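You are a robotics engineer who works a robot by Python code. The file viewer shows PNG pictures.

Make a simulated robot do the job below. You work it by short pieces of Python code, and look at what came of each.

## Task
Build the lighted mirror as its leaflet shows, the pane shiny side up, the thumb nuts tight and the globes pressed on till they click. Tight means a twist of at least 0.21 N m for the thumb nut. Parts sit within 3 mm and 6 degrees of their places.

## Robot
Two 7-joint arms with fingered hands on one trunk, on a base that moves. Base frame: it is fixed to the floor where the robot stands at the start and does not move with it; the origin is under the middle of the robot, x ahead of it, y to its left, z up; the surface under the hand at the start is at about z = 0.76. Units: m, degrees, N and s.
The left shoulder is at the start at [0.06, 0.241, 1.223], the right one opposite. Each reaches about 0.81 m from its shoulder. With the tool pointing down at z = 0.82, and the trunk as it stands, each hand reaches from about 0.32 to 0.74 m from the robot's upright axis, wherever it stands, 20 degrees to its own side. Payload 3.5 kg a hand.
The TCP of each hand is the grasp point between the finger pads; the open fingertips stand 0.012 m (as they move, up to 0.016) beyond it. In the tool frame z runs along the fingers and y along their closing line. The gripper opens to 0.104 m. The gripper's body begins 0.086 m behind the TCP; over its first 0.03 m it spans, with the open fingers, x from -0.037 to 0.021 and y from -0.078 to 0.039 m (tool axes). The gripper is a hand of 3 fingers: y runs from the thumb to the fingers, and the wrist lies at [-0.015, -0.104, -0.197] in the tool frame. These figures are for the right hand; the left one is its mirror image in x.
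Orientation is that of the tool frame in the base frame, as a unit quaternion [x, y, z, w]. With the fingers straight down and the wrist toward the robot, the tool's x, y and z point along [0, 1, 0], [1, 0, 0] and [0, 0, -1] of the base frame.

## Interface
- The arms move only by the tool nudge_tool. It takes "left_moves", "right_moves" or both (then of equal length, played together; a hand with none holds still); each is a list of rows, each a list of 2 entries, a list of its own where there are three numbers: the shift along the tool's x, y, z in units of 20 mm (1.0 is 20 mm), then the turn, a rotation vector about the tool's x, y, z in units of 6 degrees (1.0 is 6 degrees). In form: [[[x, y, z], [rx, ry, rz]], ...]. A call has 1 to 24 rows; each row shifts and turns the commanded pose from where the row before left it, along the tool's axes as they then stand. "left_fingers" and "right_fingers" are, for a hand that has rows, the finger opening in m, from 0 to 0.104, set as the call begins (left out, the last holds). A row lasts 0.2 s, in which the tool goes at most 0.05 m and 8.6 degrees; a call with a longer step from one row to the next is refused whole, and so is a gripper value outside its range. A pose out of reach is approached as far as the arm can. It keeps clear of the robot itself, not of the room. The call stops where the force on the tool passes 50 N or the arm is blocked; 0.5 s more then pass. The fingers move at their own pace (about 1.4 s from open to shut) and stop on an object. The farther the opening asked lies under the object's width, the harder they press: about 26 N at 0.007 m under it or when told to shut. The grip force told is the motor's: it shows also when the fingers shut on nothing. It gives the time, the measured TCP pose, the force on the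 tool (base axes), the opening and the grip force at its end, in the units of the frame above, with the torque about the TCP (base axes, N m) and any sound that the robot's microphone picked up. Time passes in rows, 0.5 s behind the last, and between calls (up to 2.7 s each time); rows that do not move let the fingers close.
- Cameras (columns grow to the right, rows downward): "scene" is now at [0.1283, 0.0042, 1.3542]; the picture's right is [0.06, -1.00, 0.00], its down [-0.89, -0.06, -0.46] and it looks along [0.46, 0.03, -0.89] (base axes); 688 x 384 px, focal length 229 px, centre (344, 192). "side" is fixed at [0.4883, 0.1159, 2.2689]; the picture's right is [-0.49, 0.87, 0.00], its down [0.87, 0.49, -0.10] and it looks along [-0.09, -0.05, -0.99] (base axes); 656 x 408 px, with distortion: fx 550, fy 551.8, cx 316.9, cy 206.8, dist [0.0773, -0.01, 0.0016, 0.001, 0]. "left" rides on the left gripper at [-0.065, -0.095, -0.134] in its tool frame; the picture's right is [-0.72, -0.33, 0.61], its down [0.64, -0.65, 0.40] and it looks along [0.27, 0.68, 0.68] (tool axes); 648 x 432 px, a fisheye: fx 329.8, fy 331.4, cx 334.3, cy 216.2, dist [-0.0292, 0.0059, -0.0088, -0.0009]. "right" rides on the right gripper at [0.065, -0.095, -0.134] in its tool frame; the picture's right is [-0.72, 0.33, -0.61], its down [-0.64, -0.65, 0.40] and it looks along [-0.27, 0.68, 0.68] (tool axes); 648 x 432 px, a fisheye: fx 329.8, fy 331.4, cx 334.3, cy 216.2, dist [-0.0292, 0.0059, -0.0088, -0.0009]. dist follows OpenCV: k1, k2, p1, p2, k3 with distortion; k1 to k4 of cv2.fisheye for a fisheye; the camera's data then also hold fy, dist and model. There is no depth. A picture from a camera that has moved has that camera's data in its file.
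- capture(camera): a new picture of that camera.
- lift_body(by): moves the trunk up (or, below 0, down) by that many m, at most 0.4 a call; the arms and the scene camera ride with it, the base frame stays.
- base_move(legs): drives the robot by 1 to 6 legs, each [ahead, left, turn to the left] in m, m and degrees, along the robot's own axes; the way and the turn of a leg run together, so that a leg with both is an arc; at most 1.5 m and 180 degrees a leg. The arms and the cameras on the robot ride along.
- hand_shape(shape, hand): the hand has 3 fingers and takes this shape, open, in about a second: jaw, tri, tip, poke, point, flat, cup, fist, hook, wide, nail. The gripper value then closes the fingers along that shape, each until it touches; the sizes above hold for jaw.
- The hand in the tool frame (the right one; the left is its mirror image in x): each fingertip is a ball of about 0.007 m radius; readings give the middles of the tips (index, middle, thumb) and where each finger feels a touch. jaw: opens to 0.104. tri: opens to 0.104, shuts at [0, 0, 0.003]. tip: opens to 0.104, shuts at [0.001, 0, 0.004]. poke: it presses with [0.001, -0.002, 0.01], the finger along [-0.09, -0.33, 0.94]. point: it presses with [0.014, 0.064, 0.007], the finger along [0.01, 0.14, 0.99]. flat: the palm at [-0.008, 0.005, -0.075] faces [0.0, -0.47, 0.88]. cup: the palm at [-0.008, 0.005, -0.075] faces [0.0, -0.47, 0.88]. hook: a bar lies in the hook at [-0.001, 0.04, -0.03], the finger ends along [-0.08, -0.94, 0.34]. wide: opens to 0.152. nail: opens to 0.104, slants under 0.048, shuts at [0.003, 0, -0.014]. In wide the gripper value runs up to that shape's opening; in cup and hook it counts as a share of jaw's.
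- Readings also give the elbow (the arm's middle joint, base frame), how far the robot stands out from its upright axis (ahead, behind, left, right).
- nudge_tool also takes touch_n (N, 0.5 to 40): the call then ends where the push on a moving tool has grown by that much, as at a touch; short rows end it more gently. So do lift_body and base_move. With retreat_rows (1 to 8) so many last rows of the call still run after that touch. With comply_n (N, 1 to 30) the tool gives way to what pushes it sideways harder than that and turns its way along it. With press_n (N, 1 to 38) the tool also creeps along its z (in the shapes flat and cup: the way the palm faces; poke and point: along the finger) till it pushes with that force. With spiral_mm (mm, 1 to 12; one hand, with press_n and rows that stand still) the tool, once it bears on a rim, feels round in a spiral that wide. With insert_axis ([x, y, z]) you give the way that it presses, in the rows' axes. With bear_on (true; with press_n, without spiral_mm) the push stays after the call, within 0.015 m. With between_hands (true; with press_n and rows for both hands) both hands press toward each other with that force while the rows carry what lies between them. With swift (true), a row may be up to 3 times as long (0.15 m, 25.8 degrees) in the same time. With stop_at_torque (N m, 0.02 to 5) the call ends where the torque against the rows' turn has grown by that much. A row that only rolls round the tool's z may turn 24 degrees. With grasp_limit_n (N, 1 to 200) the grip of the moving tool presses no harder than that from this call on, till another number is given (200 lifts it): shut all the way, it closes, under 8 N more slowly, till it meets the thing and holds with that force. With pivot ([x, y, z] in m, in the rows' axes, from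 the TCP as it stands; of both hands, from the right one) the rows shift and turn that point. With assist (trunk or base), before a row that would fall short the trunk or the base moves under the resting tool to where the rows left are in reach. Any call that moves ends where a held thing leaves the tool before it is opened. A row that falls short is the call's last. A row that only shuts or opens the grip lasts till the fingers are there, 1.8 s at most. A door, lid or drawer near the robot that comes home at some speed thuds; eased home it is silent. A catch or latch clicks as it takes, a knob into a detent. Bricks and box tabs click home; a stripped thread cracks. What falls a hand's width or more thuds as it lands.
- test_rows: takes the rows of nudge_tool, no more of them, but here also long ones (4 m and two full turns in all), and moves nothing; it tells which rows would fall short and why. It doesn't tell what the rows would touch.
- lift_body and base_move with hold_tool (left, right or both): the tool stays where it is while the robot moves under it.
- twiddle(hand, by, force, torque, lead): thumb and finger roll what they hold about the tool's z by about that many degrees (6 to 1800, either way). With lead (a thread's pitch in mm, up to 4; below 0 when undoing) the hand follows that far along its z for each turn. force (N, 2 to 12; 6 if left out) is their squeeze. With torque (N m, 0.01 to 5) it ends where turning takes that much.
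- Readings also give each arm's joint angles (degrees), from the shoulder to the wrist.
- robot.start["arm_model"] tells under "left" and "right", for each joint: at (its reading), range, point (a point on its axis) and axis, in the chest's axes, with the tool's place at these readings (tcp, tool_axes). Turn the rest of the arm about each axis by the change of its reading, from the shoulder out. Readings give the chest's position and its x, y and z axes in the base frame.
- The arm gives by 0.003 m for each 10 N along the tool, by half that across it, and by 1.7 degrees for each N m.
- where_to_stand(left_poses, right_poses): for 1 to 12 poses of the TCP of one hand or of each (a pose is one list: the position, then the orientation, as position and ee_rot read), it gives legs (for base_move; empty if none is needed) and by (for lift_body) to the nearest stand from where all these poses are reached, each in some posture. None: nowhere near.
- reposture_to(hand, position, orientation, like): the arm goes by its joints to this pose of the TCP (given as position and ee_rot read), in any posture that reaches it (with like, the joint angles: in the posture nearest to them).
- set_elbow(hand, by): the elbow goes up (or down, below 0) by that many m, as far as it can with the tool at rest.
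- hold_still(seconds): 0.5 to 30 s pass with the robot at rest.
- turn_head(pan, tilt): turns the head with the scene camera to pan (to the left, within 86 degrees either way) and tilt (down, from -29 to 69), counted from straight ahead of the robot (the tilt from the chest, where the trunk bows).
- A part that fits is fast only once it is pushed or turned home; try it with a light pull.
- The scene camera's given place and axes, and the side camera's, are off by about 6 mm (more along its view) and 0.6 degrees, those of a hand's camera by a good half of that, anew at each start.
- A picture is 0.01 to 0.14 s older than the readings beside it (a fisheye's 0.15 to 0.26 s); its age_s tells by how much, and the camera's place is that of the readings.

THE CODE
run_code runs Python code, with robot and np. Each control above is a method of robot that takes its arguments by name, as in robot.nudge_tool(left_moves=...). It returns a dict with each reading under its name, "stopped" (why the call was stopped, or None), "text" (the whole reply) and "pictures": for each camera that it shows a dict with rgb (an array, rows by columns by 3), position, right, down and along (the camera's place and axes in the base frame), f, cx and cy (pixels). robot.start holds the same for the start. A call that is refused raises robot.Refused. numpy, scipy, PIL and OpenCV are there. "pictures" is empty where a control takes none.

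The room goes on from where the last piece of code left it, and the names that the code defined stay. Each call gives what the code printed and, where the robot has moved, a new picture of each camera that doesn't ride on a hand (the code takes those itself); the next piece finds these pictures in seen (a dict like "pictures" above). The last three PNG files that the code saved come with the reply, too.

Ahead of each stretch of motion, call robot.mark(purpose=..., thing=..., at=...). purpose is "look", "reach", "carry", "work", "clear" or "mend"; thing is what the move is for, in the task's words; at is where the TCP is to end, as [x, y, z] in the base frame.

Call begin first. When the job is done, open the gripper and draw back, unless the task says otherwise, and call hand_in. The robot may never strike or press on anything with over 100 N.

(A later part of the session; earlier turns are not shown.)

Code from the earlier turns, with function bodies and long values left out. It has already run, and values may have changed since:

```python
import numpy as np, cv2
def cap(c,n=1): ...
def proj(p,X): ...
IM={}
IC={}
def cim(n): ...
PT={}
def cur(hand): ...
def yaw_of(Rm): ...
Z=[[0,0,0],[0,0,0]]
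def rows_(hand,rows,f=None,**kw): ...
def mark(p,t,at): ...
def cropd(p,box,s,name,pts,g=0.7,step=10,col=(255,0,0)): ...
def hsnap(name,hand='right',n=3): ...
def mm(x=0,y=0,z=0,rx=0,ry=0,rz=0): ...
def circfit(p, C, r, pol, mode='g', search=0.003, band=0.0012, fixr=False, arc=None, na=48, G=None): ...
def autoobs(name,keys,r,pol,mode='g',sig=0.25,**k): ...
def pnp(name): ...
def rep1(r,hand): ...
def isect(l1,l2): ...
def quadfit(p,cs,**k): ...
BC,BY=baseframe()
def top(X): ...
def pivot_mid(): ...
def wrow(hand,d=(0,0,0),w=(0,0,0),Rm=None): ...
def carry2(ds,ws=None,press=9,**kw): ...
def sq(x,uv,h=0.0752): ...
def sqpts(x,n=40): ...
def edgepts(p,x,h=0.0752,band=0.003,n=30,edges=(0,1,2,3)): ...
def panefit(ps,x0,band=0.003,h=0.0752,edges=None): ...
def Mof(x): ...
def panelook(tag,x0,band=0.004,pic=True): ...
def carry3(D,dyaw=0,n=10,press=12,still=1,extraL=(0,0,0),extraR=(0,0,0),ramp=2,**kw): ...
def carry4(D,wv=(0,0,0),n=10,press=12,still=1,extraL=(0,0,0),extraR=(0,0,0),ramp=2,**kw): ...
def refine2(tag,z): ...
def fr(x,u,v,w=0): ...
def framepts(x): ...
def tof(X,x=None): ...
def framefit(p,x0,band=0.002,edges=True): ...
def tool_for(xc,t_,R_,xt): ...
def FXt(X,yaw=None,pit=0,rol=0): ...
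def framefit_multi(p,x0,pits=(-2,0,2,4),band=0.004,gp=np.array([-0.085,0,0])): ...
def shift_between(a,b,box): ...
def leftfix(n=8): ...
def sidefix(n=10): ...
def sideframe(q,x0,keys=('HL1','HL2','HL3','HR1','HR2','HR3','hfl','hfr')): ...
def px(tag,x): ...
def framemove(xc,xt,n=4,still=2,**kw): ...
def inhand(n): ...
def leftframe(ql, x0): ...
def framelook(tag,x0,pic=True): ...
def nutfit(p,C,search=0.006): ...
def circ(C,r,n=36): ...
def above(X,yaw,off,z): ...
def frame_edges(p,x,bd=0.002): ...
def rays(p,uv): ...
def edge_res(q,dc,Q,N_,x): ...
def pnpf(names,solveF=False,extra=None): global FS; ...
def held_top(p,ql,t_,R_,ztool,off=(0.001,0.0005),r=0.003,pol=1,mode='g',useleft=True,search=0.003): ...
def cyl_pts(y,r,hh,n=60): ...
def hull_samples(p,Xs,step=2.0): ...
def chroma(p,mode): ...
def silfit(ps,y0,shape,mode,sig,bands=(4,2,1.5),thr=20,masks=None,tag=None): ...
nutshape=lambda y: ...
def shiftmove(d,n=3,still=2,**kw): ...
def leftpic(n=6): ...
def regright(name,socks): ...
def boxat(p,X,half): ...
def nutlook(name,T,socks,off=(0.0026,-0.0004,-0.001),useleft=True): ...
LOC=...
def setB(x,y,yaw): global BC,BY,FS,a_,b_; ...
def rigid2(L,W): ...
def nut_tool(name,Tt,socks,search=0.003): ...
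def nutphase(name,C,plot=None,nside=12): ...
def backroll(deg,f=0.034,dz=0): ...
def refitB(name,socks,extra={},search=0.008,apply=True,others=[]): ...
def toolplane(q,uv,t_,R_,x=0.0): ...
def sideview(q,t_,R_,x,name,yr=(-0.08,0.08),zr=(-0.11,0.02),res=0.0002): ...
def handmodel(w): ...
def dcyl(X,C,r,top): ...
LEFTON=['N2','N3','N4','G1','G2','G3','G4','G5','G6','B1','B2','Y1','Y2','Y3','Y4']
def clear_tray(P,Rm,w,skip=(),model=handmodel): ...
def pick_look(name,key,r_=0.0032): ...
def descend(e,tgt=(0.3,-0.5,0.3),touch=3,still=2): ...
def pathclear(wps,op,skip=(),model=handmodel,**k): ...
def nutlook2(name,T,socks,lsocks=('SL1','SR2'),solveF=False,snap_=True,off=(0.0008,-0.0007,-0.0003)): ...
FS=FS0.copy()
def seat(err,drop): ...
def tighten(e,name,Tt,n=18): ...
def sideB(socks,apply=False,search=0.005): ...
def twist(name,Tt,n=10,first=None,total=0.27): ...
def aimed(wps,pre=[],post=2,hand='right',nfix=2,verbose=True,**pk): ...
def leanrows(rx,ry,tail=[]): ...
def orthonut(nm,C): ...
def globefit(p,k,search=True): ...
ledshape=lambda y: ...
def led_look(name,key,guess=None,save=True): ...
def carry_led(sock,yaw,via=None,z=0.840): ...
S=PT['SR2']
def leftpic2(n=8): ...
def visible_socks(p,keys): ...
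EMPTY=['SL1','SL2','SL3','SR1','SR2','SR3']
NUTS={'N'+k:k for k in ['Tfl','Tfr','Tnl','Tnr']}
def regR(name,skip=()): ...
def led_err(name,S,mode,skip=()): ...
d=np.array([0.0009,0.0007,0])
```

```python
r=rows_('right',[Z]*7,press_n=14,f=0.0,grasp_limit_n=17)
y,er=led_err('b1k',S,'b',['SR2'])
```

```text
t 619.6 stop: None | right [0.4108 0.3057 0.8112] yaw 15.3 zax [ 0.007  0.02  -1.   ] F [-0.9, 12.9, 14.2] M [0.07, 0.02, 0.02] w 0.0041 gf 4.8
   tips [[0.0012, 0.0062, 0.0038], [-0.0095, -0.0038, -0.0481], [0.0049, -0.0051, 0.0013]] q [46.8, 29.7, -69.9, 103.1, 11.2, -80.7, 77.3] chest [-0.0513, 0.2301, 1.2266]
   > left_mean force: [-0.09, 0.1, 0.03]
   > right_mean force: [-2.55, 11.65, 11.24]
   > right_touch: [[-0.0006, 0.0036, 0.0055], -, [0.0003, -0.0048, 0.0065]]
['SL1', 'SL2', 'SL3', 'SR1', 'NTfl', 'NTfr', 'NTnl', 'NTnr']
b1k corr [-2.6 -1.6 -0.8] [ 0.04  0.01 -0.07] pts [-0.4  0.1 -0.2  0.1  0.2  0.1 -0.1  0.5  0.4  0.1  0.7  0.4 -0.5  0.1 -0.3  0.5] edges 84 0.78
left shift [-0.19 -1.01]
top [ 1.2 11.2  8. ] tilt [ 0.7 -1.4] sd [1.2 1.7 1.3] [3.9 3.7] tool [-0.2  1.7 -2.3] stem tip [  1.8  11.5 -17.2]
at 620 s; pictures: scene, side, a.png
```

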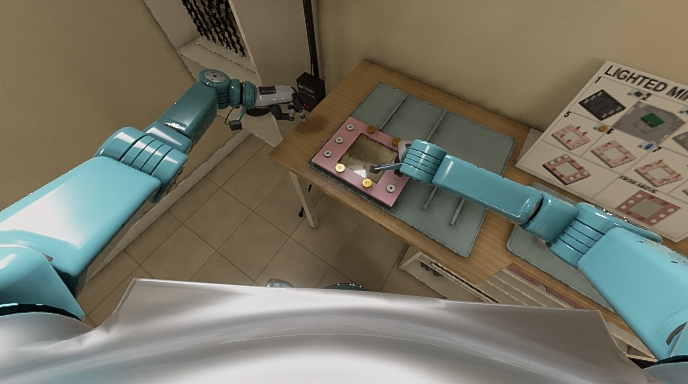

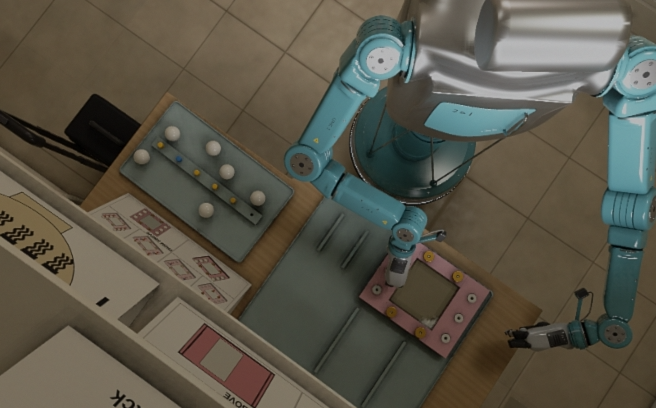

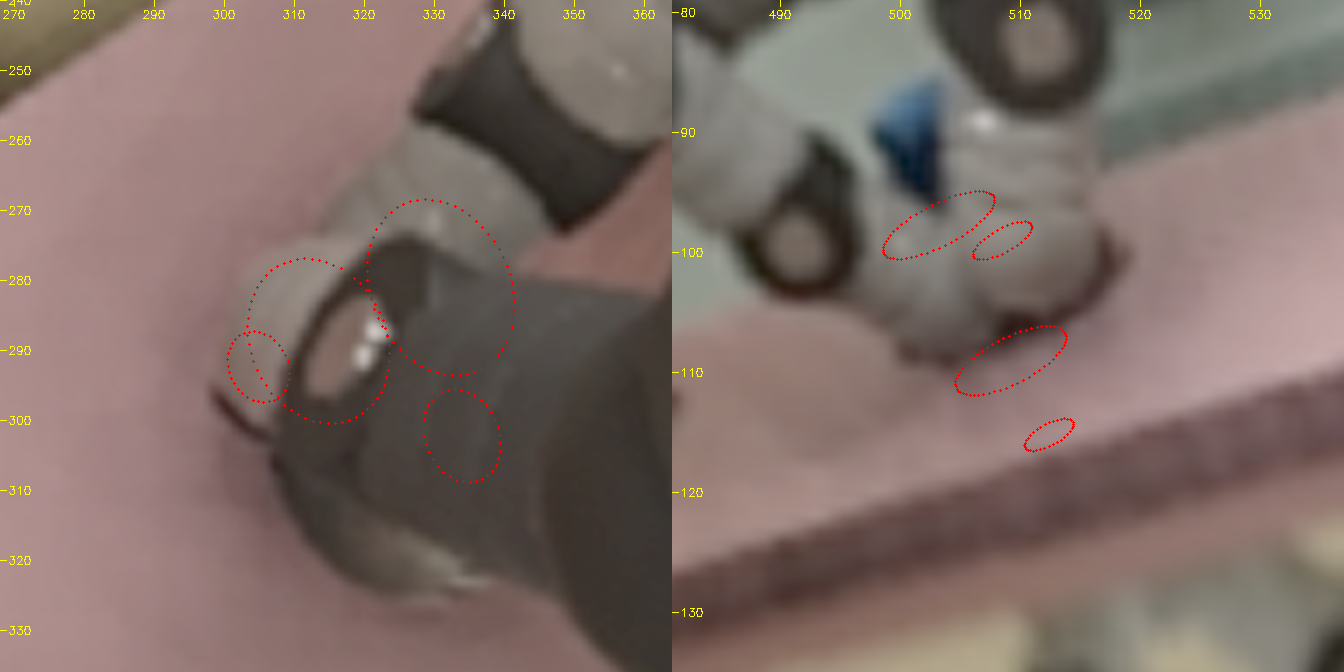

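```python
mark('mend','blue LED 1',[0.4105,0.318,0.845])
rows=[wrow('right',d) for d in [(-0.0005,0.005,0.004),(-0.0005,0.005,0.006),(0,0.005,0.005),(0,0.004,0.009),(0,0.002,0.014),(0,0,0.008)]]+[Z]*2
r=rows_('right',rows)
sp=sidefix(15)
p=hsnap('b1l',n=6);q=leftpic2()
cropd(p,(0,0,648,432),2,'b.png',proj(p,framepts(FS)))
cropd(q,(350,40,620,300),4,'a.png',proj(q,np.concatenate([circ(PT[k],0.0118) for k in EMPTY])));
```

```text
t 621.0 stop: stopped in row 5 (right hand): the held thing left the tool; the commanded pose is now the measured one | right [0.4104 0.3131 0.82  ] yaw 14.8 zax [ 0.002 -0.001 -1.   ] F [-0.6, -1.1, 0.7] M [0.0, 0.0, 0.02] w 0.0001 gf 15.4
   tips [[0.001, 0.0051, 0.0039], [-0.0087, -0.0042, -0.0467], [0.0001, -0.0063, 0.0032]] q [47.7, 27.7, -69.3, 102.6, 11.9, -83.8, 76.2] chest [-0.0482, 0.2284, 1.2263]
   > stopped in row 5 (right hand): the held thing left the tool; the commanded pose is now the measured one
left shift [ 0.51 -0.87]
at 621 s; pictures: scene, side, b.png, a.png
```

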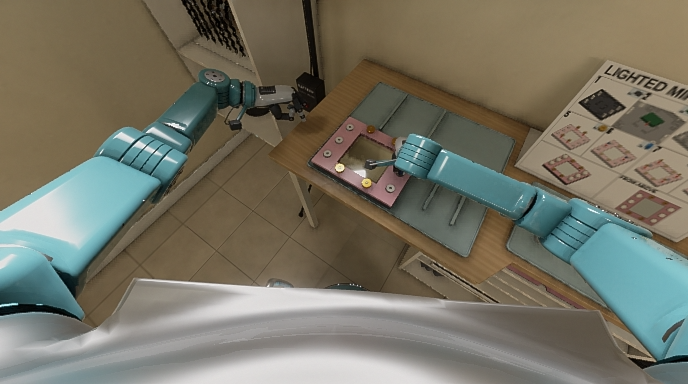

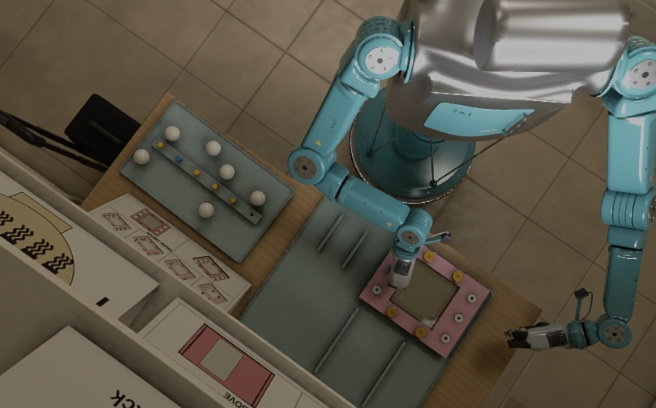

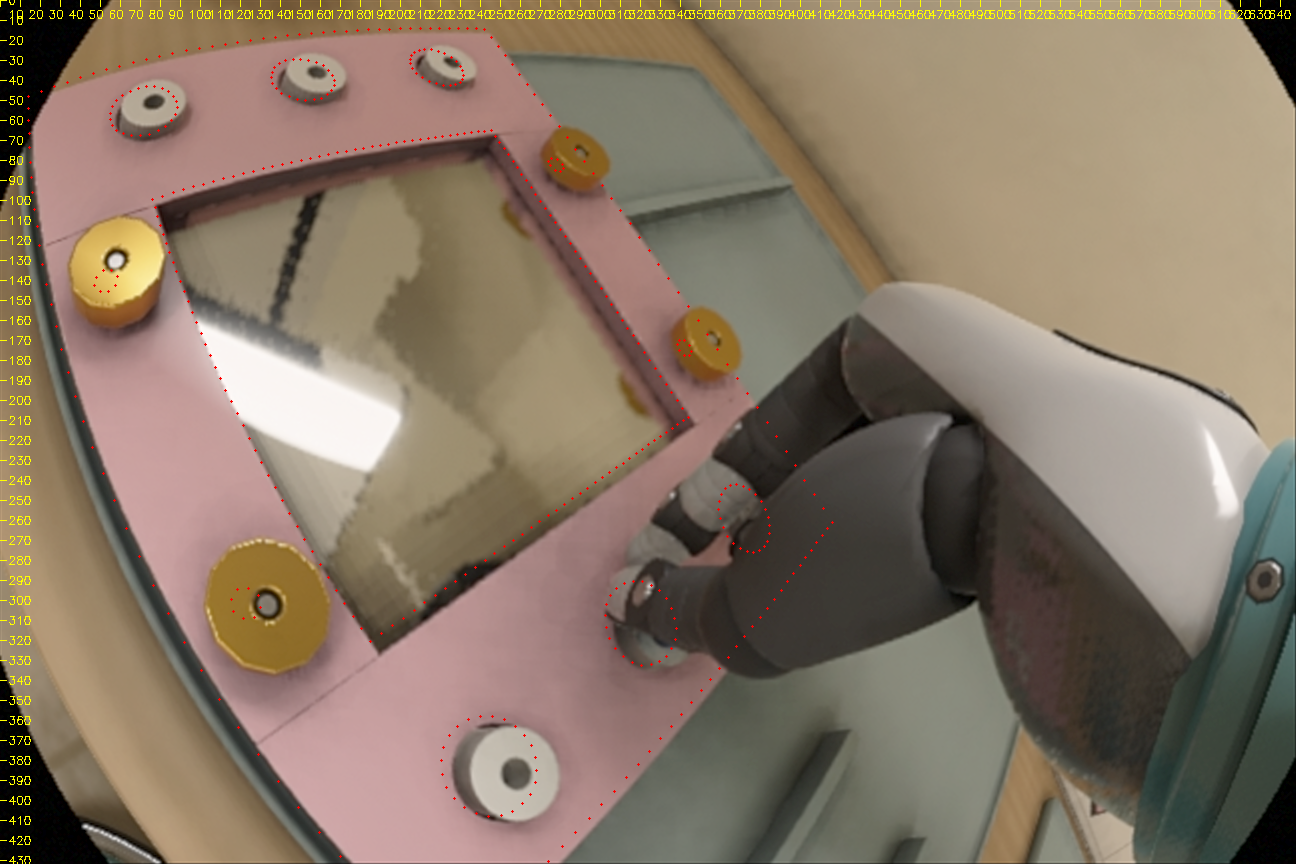

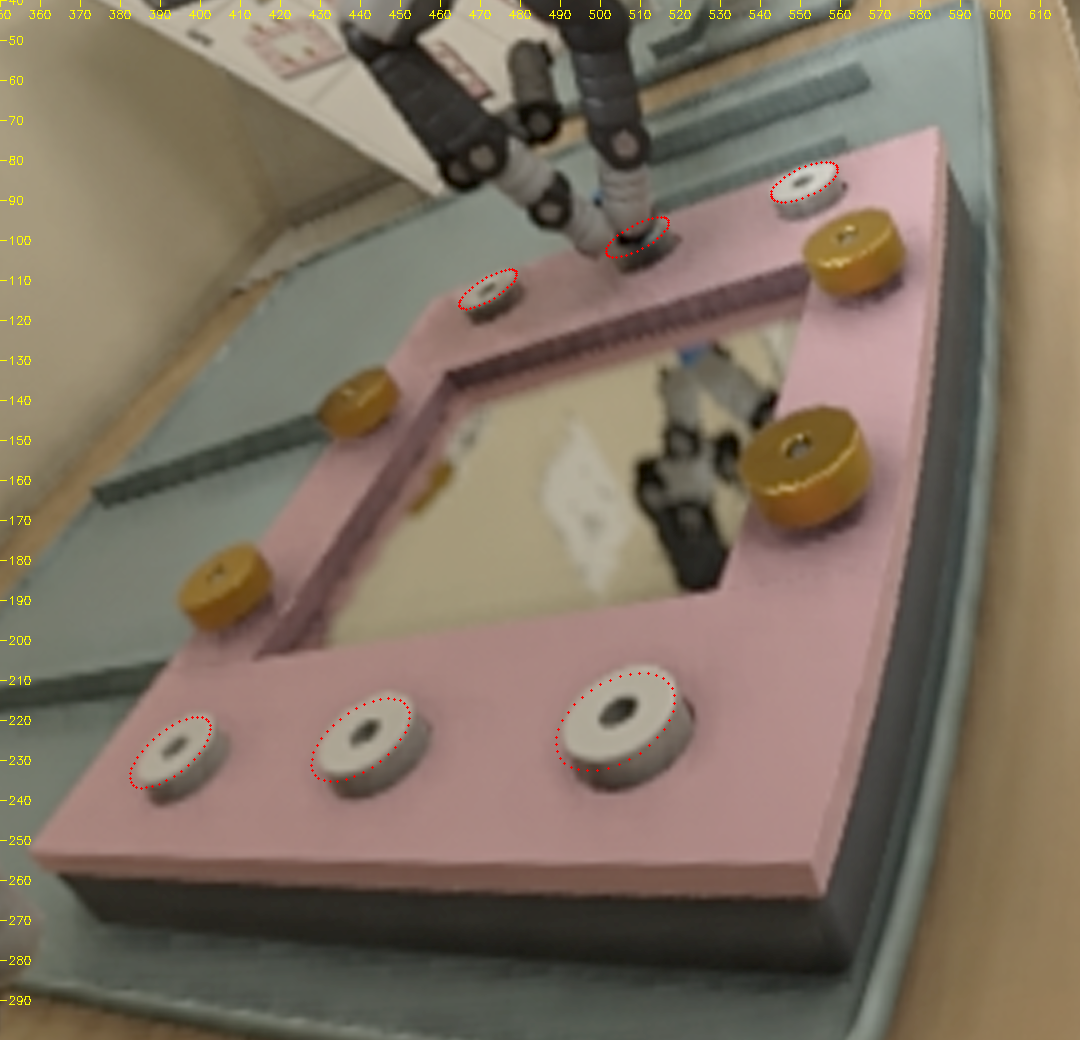

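```python
def to_pick(key,yaw,z,f,thing,lift=0.045,pre=[],op=None,via=None,model=handmodel):
    pr,Rr=cur('right');P=PT[key].copy();P[2]=z;y0=yaw_of(Rr);zc=max(0.865,z+0.03,pr[2]+lift)
    dirn=(P-pr)[:2]/np.linalg.norm((P-pr)[:2])
    wps=[(pr+[0,0,lift],y0+(yaw-y0)*0.04),(np.r_[P[:2]-dirn*0.012,zc],yaw-(yaw-y0)*0.04),(P,yaw)]
    if pr[2]+lift<zc-0.005: wps.insert(1,(np.r_[pr[:2]+dirn*0.08,zc],y0+(yaw-y0)*0.16))
    if via is not None: wps.insert(-2,via)
    k=dict(v=0.047,w=8.3,blend=0.03);print('clear',pathclear(wps,op or f,[key],model=model,**k))
    rows=aimed(wps,pre=pre,**k);mark('reach',thing,P.tolist())
    return rows_('right',rows,f=f)
r=to_pick('B2',-12,0.812,0.028,'blue LED 2')
e=led_look('b2a','B2')
def refit_side_left():
    sp=sidefix(15);W=[];L=[]
    for k in NUTS:
        o=circfit(sp,PT[k],0.0135,-1,mode='y',search=0.006,band=0.003,fixr=True)
        if o: W.append(o[0]);L.append(LOC[k])
    c,yw,er=rigid2(L,W);print('side B',np.round(c,4),round(yw,2),er.tolist(),'now',np.round(BC[:2],4),BY);return c,yw
c,yw=refit_side_left()
q=hsnap('L3','left',10);cropd(q,(440,60,600,150),7,'b.png',np.zeros((0,2)));
```

```text
clear ((25.7, 'rack', 'ix'), [0.431, -0.345, 0.812])
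every row is in reach | aim error [ 0.8 -1.   0.1]
t 625.2 stop: None | right [ 0.433  -0.345   0.8121] yaw -12.0 zax [ 0.002  0.001 -1.   ] F [-0.5, -0.3, -0.3] M [0.01, 0.0, 0.01] w 0.0267 gf 0.0
   tips [[0.0002, 0.0205, 0.0043], [-0.0087, -0.0042, -0.0467], [0.0002, -0.0214, 0.0029]] q [74.5, 101.0, -124.7, 76.6, -0.6, 1.5, 114.4] chest [-0.0483, 0.2285, 1.2267]
   > left_mean force: [0.1, -0.13, -0.01]
   > right_mean force: [-0.24, -0.6, 0.02]
B2 [ 0.4318 -0.3445  0.7921 -0.0714  0.3312  0.0067  0.0162] tool [-1.4 -2.2 20.8] n 53
side B [0.4222 0.4024] -5.44 [[0.1, -0.0], [0.2, 0.0], [-0.1, -0.1], [-0.2, 0.2]] now [0.4212 0.4038] -5.3
at 625 s; pictures: scene, side, a.png, b.png
```

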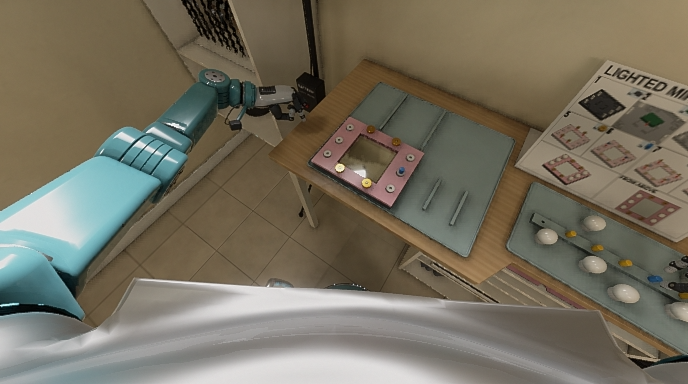

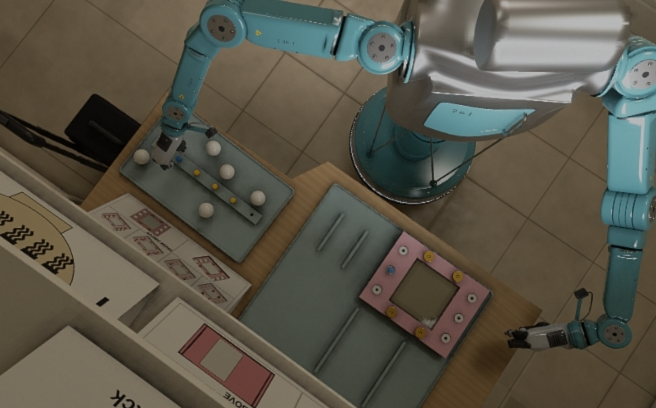

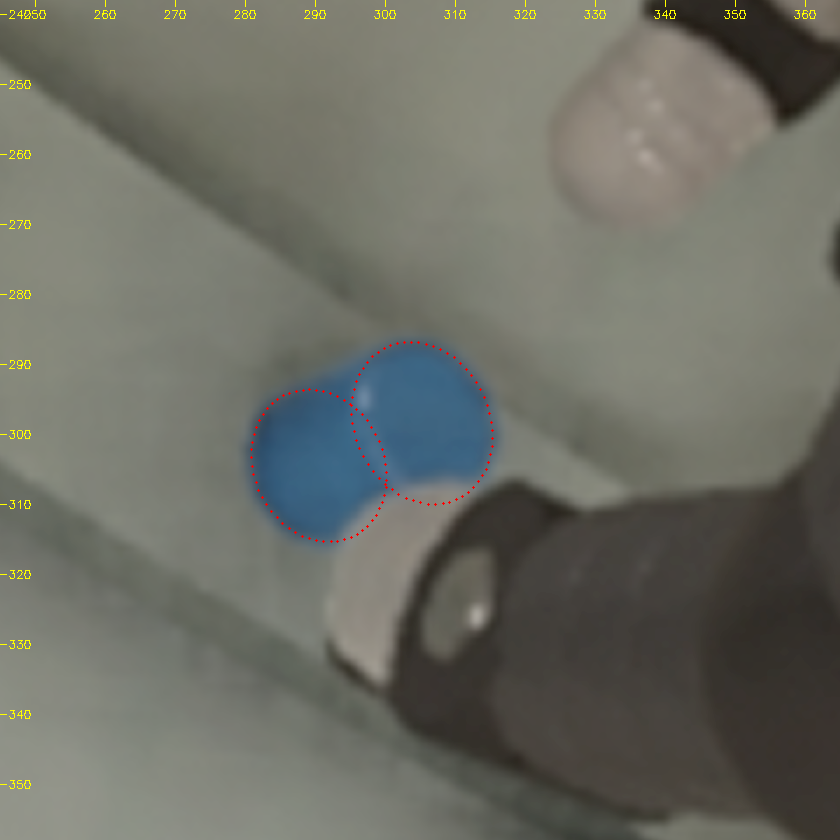

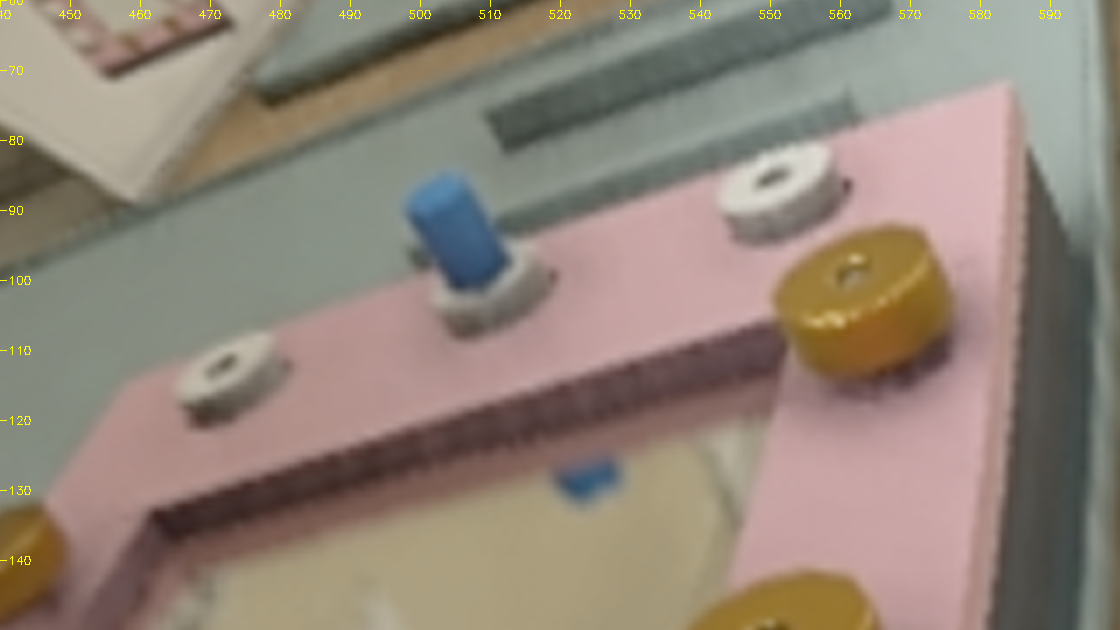

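```python
setB(0.4222,0.4020,-5.42);EMPTY.remove('SR2')
IC['L3']=IC['L2'].copy()
autoobs('L3',['SL1','SL2','SL3','SR1','SR3'],0.0036,1,search=0.003);pnpf(['L3'])
def leftpic2(n=8,ref='L3'):
    raw=cap('left',n);q=dict(cim(ref));q['rgb']=raw['rgb']
    sh=np.mean([shift_between(IM[ref][1]['rgb'],raw['rgb'],box) for box in [(520,270,600,330),(575,30,625,70)]],0)
    q['cx']=q['cx']+sh[0];q['cy']=q['cy']+sh[1]
    if np.abs(sh).max()>0.5: print('left shift',np.round(sh,2))
    return q
def led_seated(sock,mode):
    q=leftpic2();sp=sidefix(12);S=PT[sock]
    y,sd_,Es=silfit([q,sp],np.r_[S+[0,0,0.0165],0,0,0.0067,0.0162],ledshape,mode,[.002,.002,.002,5,5,.0001,.0002],bands=(3,1.5),thr=15)
    print(sock,'top',np.round((y[:3]-S)*1e3,1),'tilt',np.round(y[3:5],1));return y
led_seated('SR2','b')
def descend(e,tgt=(0.3,-0.5,0.3),touch=3,still=2):
    d=e*1e3-np.array(tgt);wl=[.45,.4,.15,0];wz=[.15,.3,.33,.22]
    rows=[mm(d[0]*a,d[1]*a,d[2]*b,0,0,0) for a,b in zip(wl,wz)]+[Z]*still
    t=robot.test_rows(right_moves=rows)['text'];assert t.startswith('every'),t
    return rows_('right',rows,touch_n=touch)
mark('reach','blue LED 2',[0.4318,-0.3445,0.7905])
r=descend(e,tgt=(0.1,-0.3,-0.8),touch=2.5)
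e=led_look('b2b','B2',guess=(0,0,-0.001))
```

```text
SL1 d [-0.94 -2.74] r 3.57 res 0.12 ok 1.00
SL2 d [-0.77 -2.5 ] r 3.30 res 0.12 ok 1.00
SL3 d [-0.61 -2.21] r 3.45 res 0.18 ok 1.00
SR1 d [-0.31 -4.39] r 3.20 res 0.19 ok 1.00
SR3 d [ 0.4  -3.47] r 3.93 res 0.41 ok 1.00
L3 corr [-0.6 -1.3  1. ] [-0.13  0.02 -0.1 ] pts [0.1 0.2 0.  0.2 0.  0.2 0.1 0.2 0.1 0. ] edges 36 0.44
SR2 top [-0.5  0.9 17.7] tilt [-0.6 -0.3]
t 626.7 stop: None | right [ 0.4309 -0.3458  0.7913] yaw -12.0 zax [ 0.004  0.001 -1.   ] F [-0.5, -0.3, -0.1] M [0.02, 0.01, 0.03] w 0.0267 gf 0.1
   tips [[0.0002, 0.0205, 0.0043], [-0.0087, -0.0042, -0.0467], [0.0002, -0.0214, 0.0029]] q [96.3, 100.7, -145.5, 73.3, 0.2, 1.7, 110.9] chest [-0.0483, 0.2285, 1.2267]
   > left_mean force: [0.0, 0.45, -0.26]
   > right_mean force: [-0.02, 0.25, -0.09]
B2 [ 0.4332 -0.3465  0.7921  0.0039  0.3867  0.0068  0.0166] tool [-0.3  3.  -0.4] n 74
at 627 s; pictures: scene, side, a.png
```

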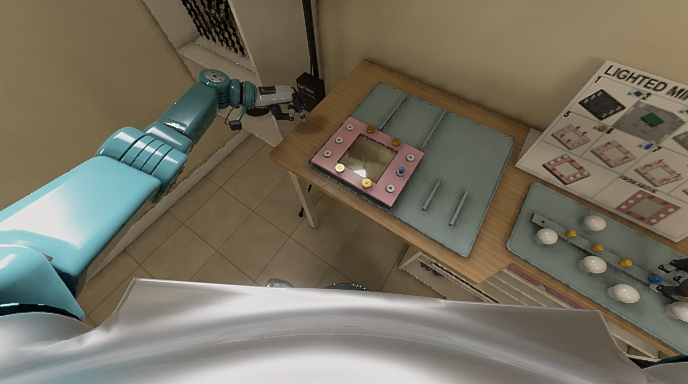

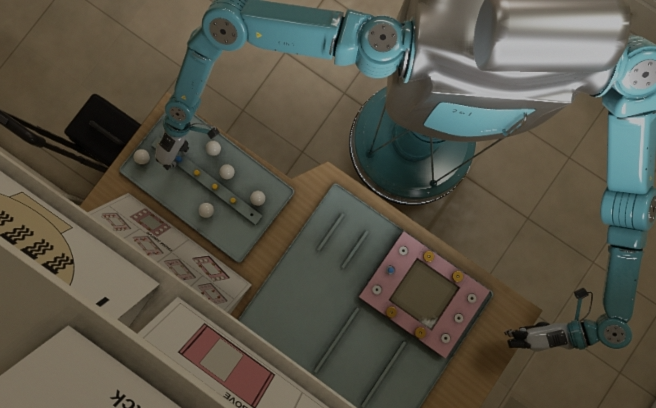

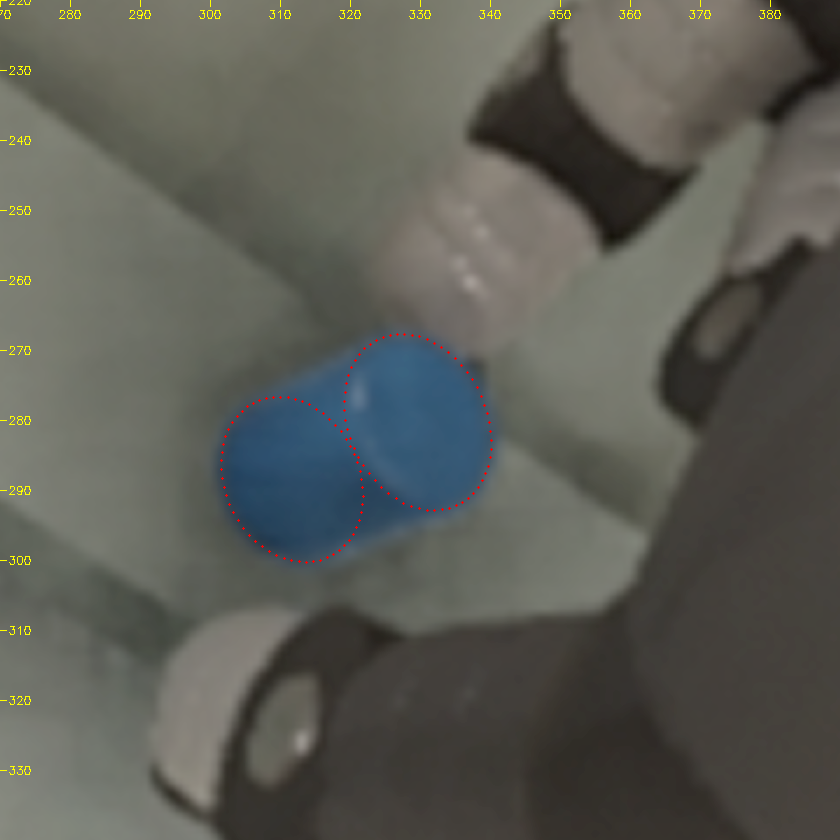

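```python
for k in ['Y1','Y2','Y3','Y4','B2']: PT[k][2]=0.7930
r=rows_('right',[mm(0.2,1.9,0,0,0,0),Z,Z,Z],f=0.004,grasp_limit_n=6)
e=led_look('b2c','B2',guess=(0,0,-0.002))
assert 0.008<r['right_grip_width']<0.015 and r['right_touch'][0] is not None
LEFTON.remove('B2')
rows,Ph=carry_led('SL2',30,z=0.838);print(len(rows))
mark('carry','blue LED 2',Ph.tolist())
r=rows_('right',rows);S=PT['SL2']
y,er=led_err('b2d',S,'b',['SL2'])
```

```text
t 628.5 stop: None | right [ 0.4317 -0.3469  0.7903] yaw -12.0 zax [ 0.005  0.004 -1.   ] F [0.4, 0.6, 0.8] M [0.03, -0.01, 0.0] w 0.0084 gf 6.3
   tips [[0.0006, 0.0108, 0.0044], [-0.0094, -0.003, -0.0539], [0.0002, -0.0131, 0.0024]] q [97.7, 100.6, -146.8, 72.8, 0.3, 1.9, 110.8] chest [-0.0483, 0.2286, 1.2267]
   > left_mean force: [0.14, 0.18, 0.03]
   > right_mean force: [0.35, -0.33, 0.23]
   > right_touch: [[0.001, 0.0057, 0.0045], -, [0.0018, -0.0084, 0.0028]]
B2 [ 0.4316 -0.345   0.793  -0.0247  0.0886  0.0067  0.0162] tool [ 1.3 -0.8 -2.4] n 53
aim [-3.   0.7 -4.4]
24
t 633.8 stop: None | right [0.4315 0.5104 0.8346] yaw 30.2 zax [-0.002 -0.003 -1.   ] F [-0.2, 0.2, 0.7] M [0.01, -0.03, 0.01] w 0.0082 gf 6.0
   tips [[0.0016, 0.0097, 0.0039], [-0.0098, -0.0019, -0.0581], [0.0002, -0.0131, 0.0024]] q [63.6, -5.8, -72.3, 53.1, 21.1, -63.4, 58.1] chest [-0.0488, 0.2303, 1.2275]
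   > right_touch: [[0.0009, 0.0057, 0.0037], -, [0.0021, -0.0075, 0.003]]
['SL1', 'SL3']
b2d corr [ 1.1 -0.7 -2.3] [-0.22  0.04  0.04] pts [-0.1 -0.2 -0.1  0.1] edges 56 0.34
top [-5.1  1.7 35.5] tilt [-0.7 -0.4] sd [0.2 0.1 0.2] [0.8 1.3] tool [ 2.6 -2.4 -4.6] stem tip [-4.9  1.4 10.3]
at 634 s; pictures: scene, side, a.png
```

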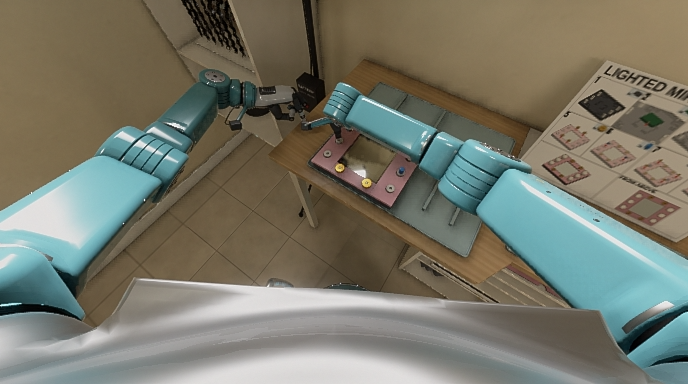

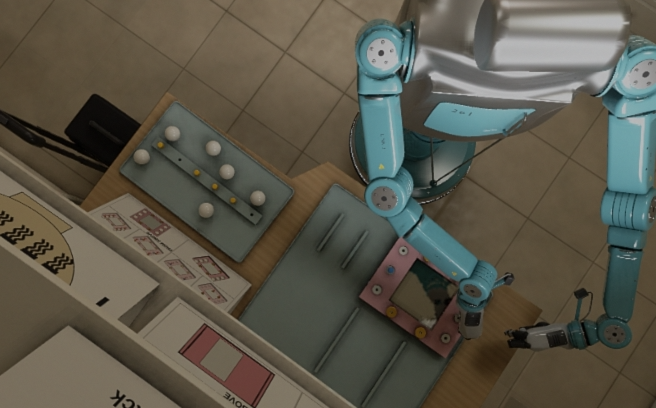

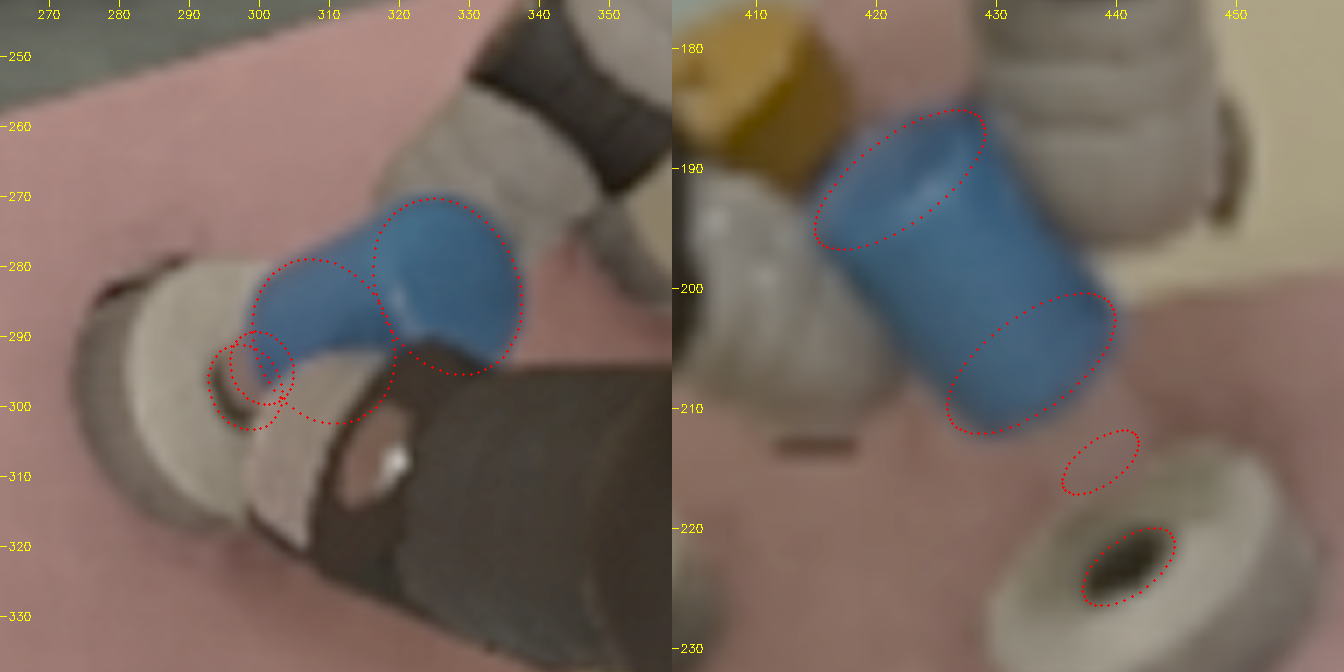

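```python
def led_insert(name,sock,mode,er,thing):
    S=PT[sock];mark('carry',thing,[S[0],S[1],0.8185])
    d=np.array([-er[0],-er[1],-(er[2]-0.0035)])
    r=rows_('right',[wrow('right',d*[.5,.5,.3]),wrow('right',d*[.42,.42,.45]),wrow('right',d*[0,0,.25]),Z,Z])
    y,er=led_err(name+'1',S,mode,[sock])
    if np.hypot(er[0],er[1])>0.0022 or er[2]<0.0005: print('not centred');return None
    d=-np.array([er[0],er[1],0])*0.8
    r=rows_('right',[wrow('right',d)]+[Z]*11,press_n=3)
    y,er=led_err(name+'2',S,mode,[sock]);return y
y=led_insert('b2e','SL2','b',er,'blue LED 2')
```

```text
t 634.9 stop: None | right [0.4366 0.5076 0.8294] yaw 30.2 zax [-0.007 -0.005 -1.   ] F [0.3, -0.1, -0.3] M [0.01, -0.01, -0.01] w 0.0082 gf 5.9
   tips [[0.0016, 0.0097, 0.0039], [-0.0098, -0.0019, -0.0581], [0.0002, -0.0131, 0.0024]] q [66.5, -5.1, -78.0, 51.6, 26.3, -61.0, 60.4] chest [-0.0479, 0.2289, 1.2269]
   > left_mean force: [-0.27, -0.21, -0.03]
   > right_mean force: [0.12, 0.02, 0.01]
   > right_touch: [[0.0017, 0.0067, 0.0036], -, [0.0017, -0.0072, 0.003]]
['SL1', 'SL3']
b2e1 corr [-0.2 -1.6 -1.5] [-0.12 -0.16  0.11] pts [-0.1 -0.3 -0.3  0.1] edges 56 0.32
top [ 1.4  0.1 27.3] tilt [-1.  -0.7] sd [0.3 0.1 0.3] [0.7 1.4] tool [ 2.  -1.4 -3.2] stem tip [ 1.7 -0.4  2.1]
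t 637.5 stop: None | right [0.4354 0.5082 0.8182] yaw 30.2 zax [-0.006 -0.003 -1.   ] F [-0.5, -1.2, 2.3] M [0.0, -0.05, 0.02] w 0.0083 gf 5.7
   tips [[0.0016, 0.0097, 0.0039], [-0.0098, -0.0019, -0.0581], [0.0002, -0.0131, 0.0024]] q [65.5, -6.1, -78.2, 49.1, 25.4, -59.0, 60.4] chest [-0.0481, 0.2287, 1.2269]
   > left_mean force: [0.04, 0.18, 0.02]
   > right_mean force: [-0.01, -0.25, 0.72]
   > right_touch: [[0.0009, 0.0065, 0.0045], -, [0.0013, -0.008, 0.0032]]
['SL1']
b2e2 corr [ 0.4 -1.  -1.9] [-0.05 -0.08  0.15] pts [-0.1 -0.2] edges 53 0.35
top [ 0.4  0.6 16.8] tilt [-0.6 -0.4] sd [0.2 0.1 0.2] [0.7 1.4] tool [ 1.7 -1.2 -3.1] stem tip [ 0.6  0.3 -8.4]
at 638 s; pictures: scene, side, a.png
```

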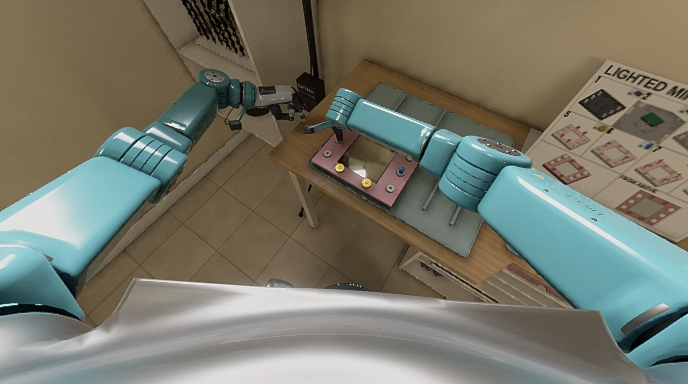

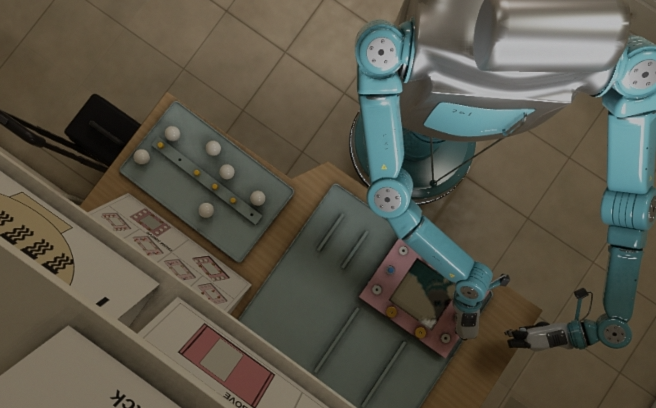

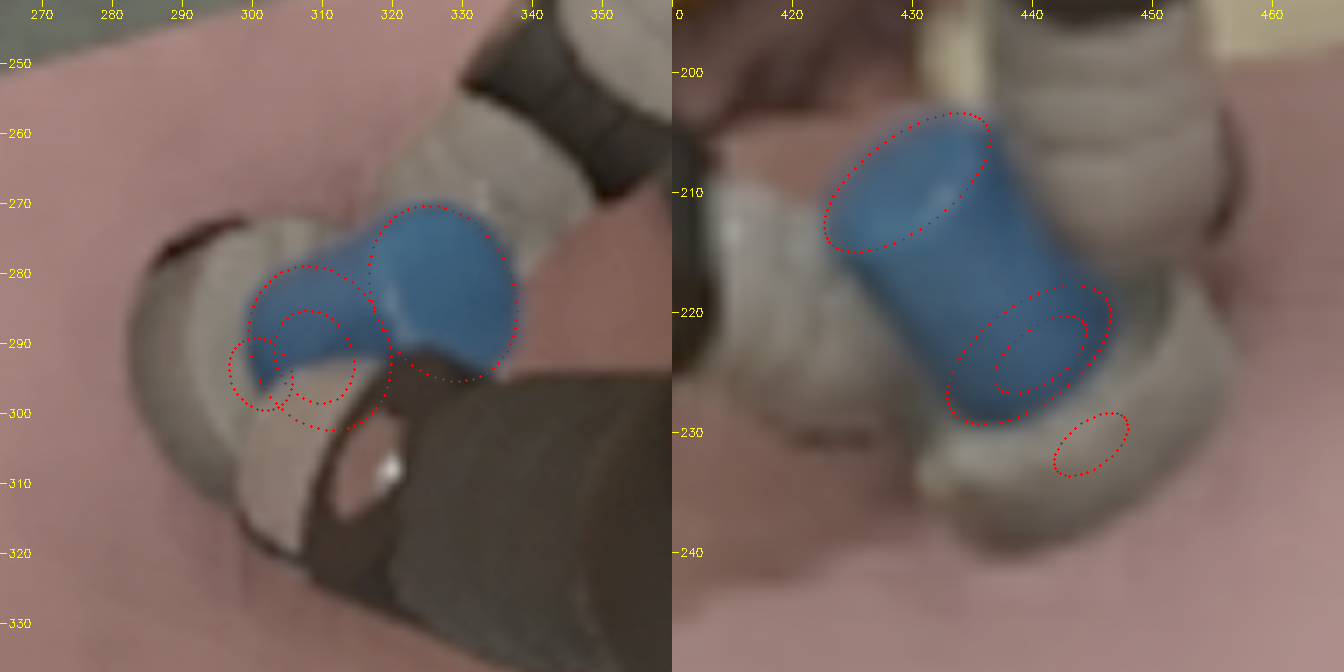

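```python
EMPTY.remove('SL2')
REL=[Z,mm(0,0,-1.5,0,0,0)]
r=to_pick('Y1',0,0.812,0.028,'yellow LED 1',pre=REL)
led_seated('SL2','b')
e=led_look('y1a','Y1')
```

```text
clear ((25.7, 'rack', 'ix'), [0.457, -0.16, 0.812])
every row is in reach | aim error [-0.  -0.7  1.1]
t 643.1 stop: None | right [ 0.4567 -0.1619  0.8118] yaw 0.1 zax [ 0.  0. -1.] F [0.3, -0.8, -0.4] M [0.02, 0.0, 0.01] w 0.0292 gf 0.0
   tips [[0.0002, 0.0211, 0.0043], [-0.009, -0.0038, -0.0474], [-0.0005, -0.0218, 0.0025]] q [41.6, 95.9, -86.1, 103.3, 12.1, -22.2, 97.9] chest [-0.0478, 0.229, 1.2264]
   > left_mean force: [-0.39, -0.25, -0.06]
   > right_mean force: [-0.02, -0.29, -0.39]
SL2 top [ 0.1  0.3 16.6] tilt [-1.4 -1.6]
Y1 [ 0.457  -0.1606  0.793  -0.1042  0.2464  0.0066  0.0163] tool [ 1.1 -0.2 19. ] n 61
at 643 s; pictures: scene, side, a.png
```

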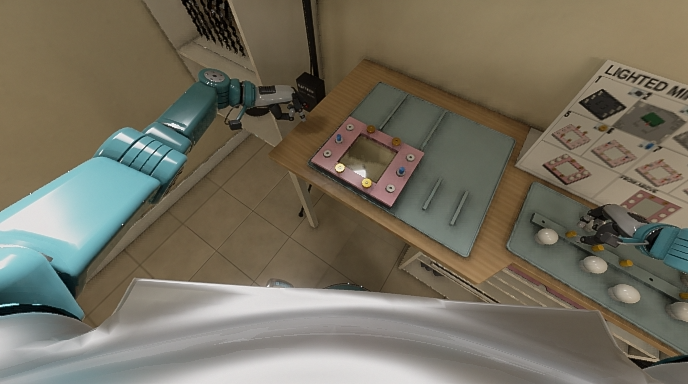

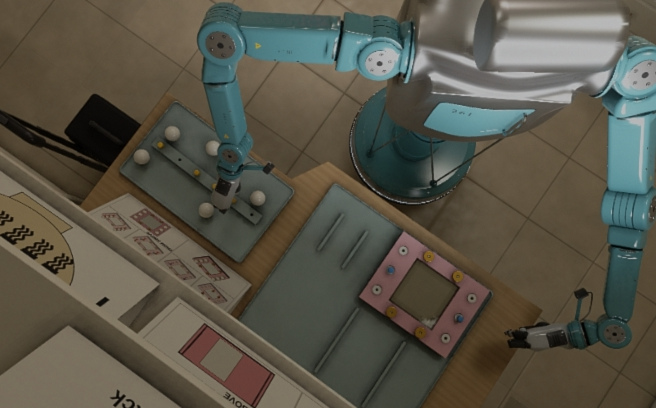

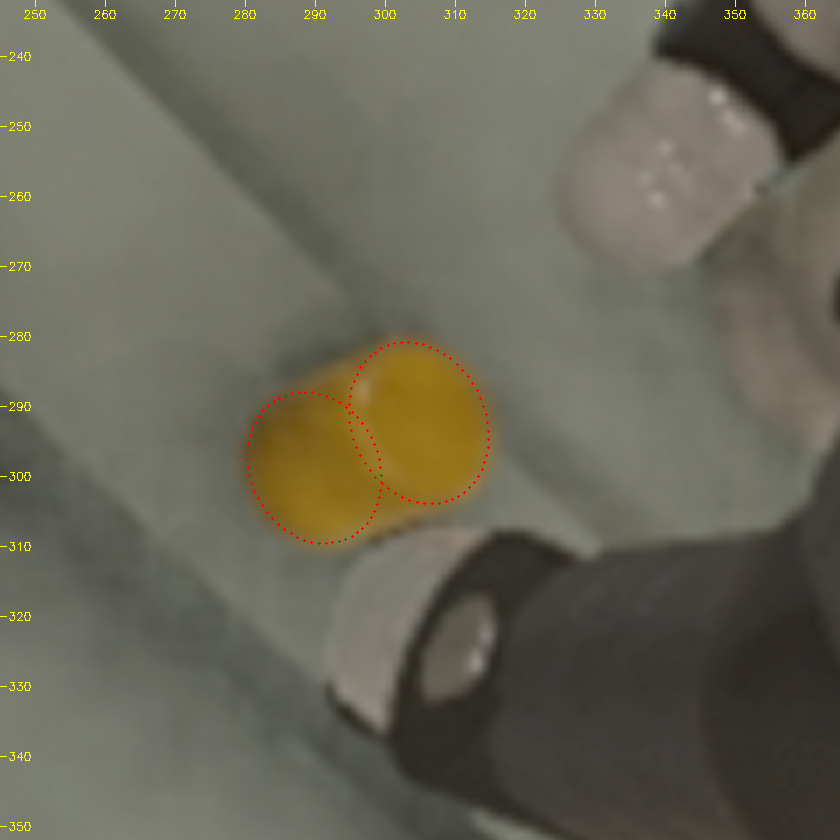

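```python
def led_take(e,key,name,thing,sock,yaw):
    mark('reach',thing,[PT[key][0],PT[key][1],0.7905])
    r=descend(e,tgt=(0.2,-0.3,-1.8),touch=2.5)
    assert r['stopped'] is None
    e=led_look(name+'b',key,guess=(0,0,-0.002))
    assert np.hypot(e[0],e[1])<0.004
    r=rows_('right',[mm(0.8*(e[0]*1e3-0.3),0.8*(e[1]*1e3+0.3),0,0,0,0),Z,Z,Z],f=0.004,grasp_limit_n=6)
    e=led_look(name+'c',key,guess=(0,0,-0.002))
    assert 0.007<r['right_grip_width']<0.015 and r['right_touch'][0] is not None
    LEFTON.remove(key)
    rows,Ph=carry_led(sock,yaw,z=0.838);print(len(rows))
    mark('carry',thing,Ph.tolist())
    r=rows_('right',rows)
    return led_err(name+'d',PT[sock],'y',[sock])
y,er=led_take(e,'Y1','y1','yellow LED 1','SL3',32)
```

```text
t 644.6 stop: None | right [ 0.4568 -0.1603  0.7906] yaw 0.1 zax [ 0.  0. -1.] F [-0.6, 0.0, 0.4] M [0.01, 0.01, -0.02] w 0.0292 gf 0.0
   tips [[0.0002, 0.0211, 0.0043], [-0.009, -0.0038, -0.0474], [-0.0005, -0.0218, 0.0025]] q [41.4, 92.6, -88.0, 100.4, 6.5, -22.3, 103.4] chest [-0.0478, 0.229, 1.2264]
   > left_mean force: [-0.08, -0.11, -0.05]
   > right_mean force: [-0.19, -0.26, -0.37]
Y1 [ 0.4572 -0.162   0.793  -0.0946  0.2276  0.0067  0.0165] tool [-2.9  1.  -1.2] n 73
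t 645.9 stop: None | right [ 0.4578 -0.1608  0.7906] yaw 0.1 zax [ 0.  0. -1.] F [0.5, 0.3, 0.4] M [-0.01, -0.01, -0.02] w 0.0104 gf 6.1
   tips [[0.0008, 0.0119, 0.0047], [-0.009, -0.0038, -0.0474], [0.0004, -0.0144, 0.0035]] q [41.4, 92.7, -87.9, 99.9, 6.6, -21.8, 103.2] chest [-0.0477, 0.229, 1.2264]
   > left_mean force: [-0.07, 0.27, 0.17]
   > right_mean force: [-0.09, -0.08, 0.32]
   > right_touch: [[0.0011, 0.0058, 0.0034], -, [-0.0001, -0.0068, 0.0039]]
Y1 [ 0.4572 -0.1605  0.793  -0.0164  0.0614  0.0066  0.0164] tool [ 1.  -0.2 -2.4] n 51
aim [ 2.  -0.9  0.6]
22
t 651.2 stop: None | right [0.4945 0.5019 0.8379] yaw 31.6 zax [ 0.003 -0.004 -1.   ] F [0.2, 0.1, -0.4] M [0.01, 0.02, 0.06] w 0.0104 gf 2.6
   tips [[-0.0003, 0.0127, 0.0029], [-0.0078, -0.0045, -0.0553], [0.0004, -0.0113, 0.0033]] q [72.4, -8.9, -80.3, 32.8, 38.2, -49.2, 48.2] chest [-0.048, 0.2289, 1.2273]
   > left_mean force: [-0.17, -0.13, 0.09]
   > right_mean force: [-0.25, -0.04, 0.09]
   > right_touch: [[0.0019, 0.0079, 0.0041], -, [0.0008, -0.0062, 0.0029]]
['SL1', 'NTfl']
y1d corr [-0.4 -0.5 -1.2] [-0.11 -0.24  0.22] pts [ 0.1 -0.1 -0.5 -0.3] edges 63 0.34
top [-0.4  1.6 35.8] tilt [-1.  -1.2] sd [0.3 0.1 0.3] [0.8 1.6] tool [ 1.5  0.3 -2.5] stem tip [ 0.2  1.2 10.6]
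at 651 s; pictures: scene, side, a.png
```

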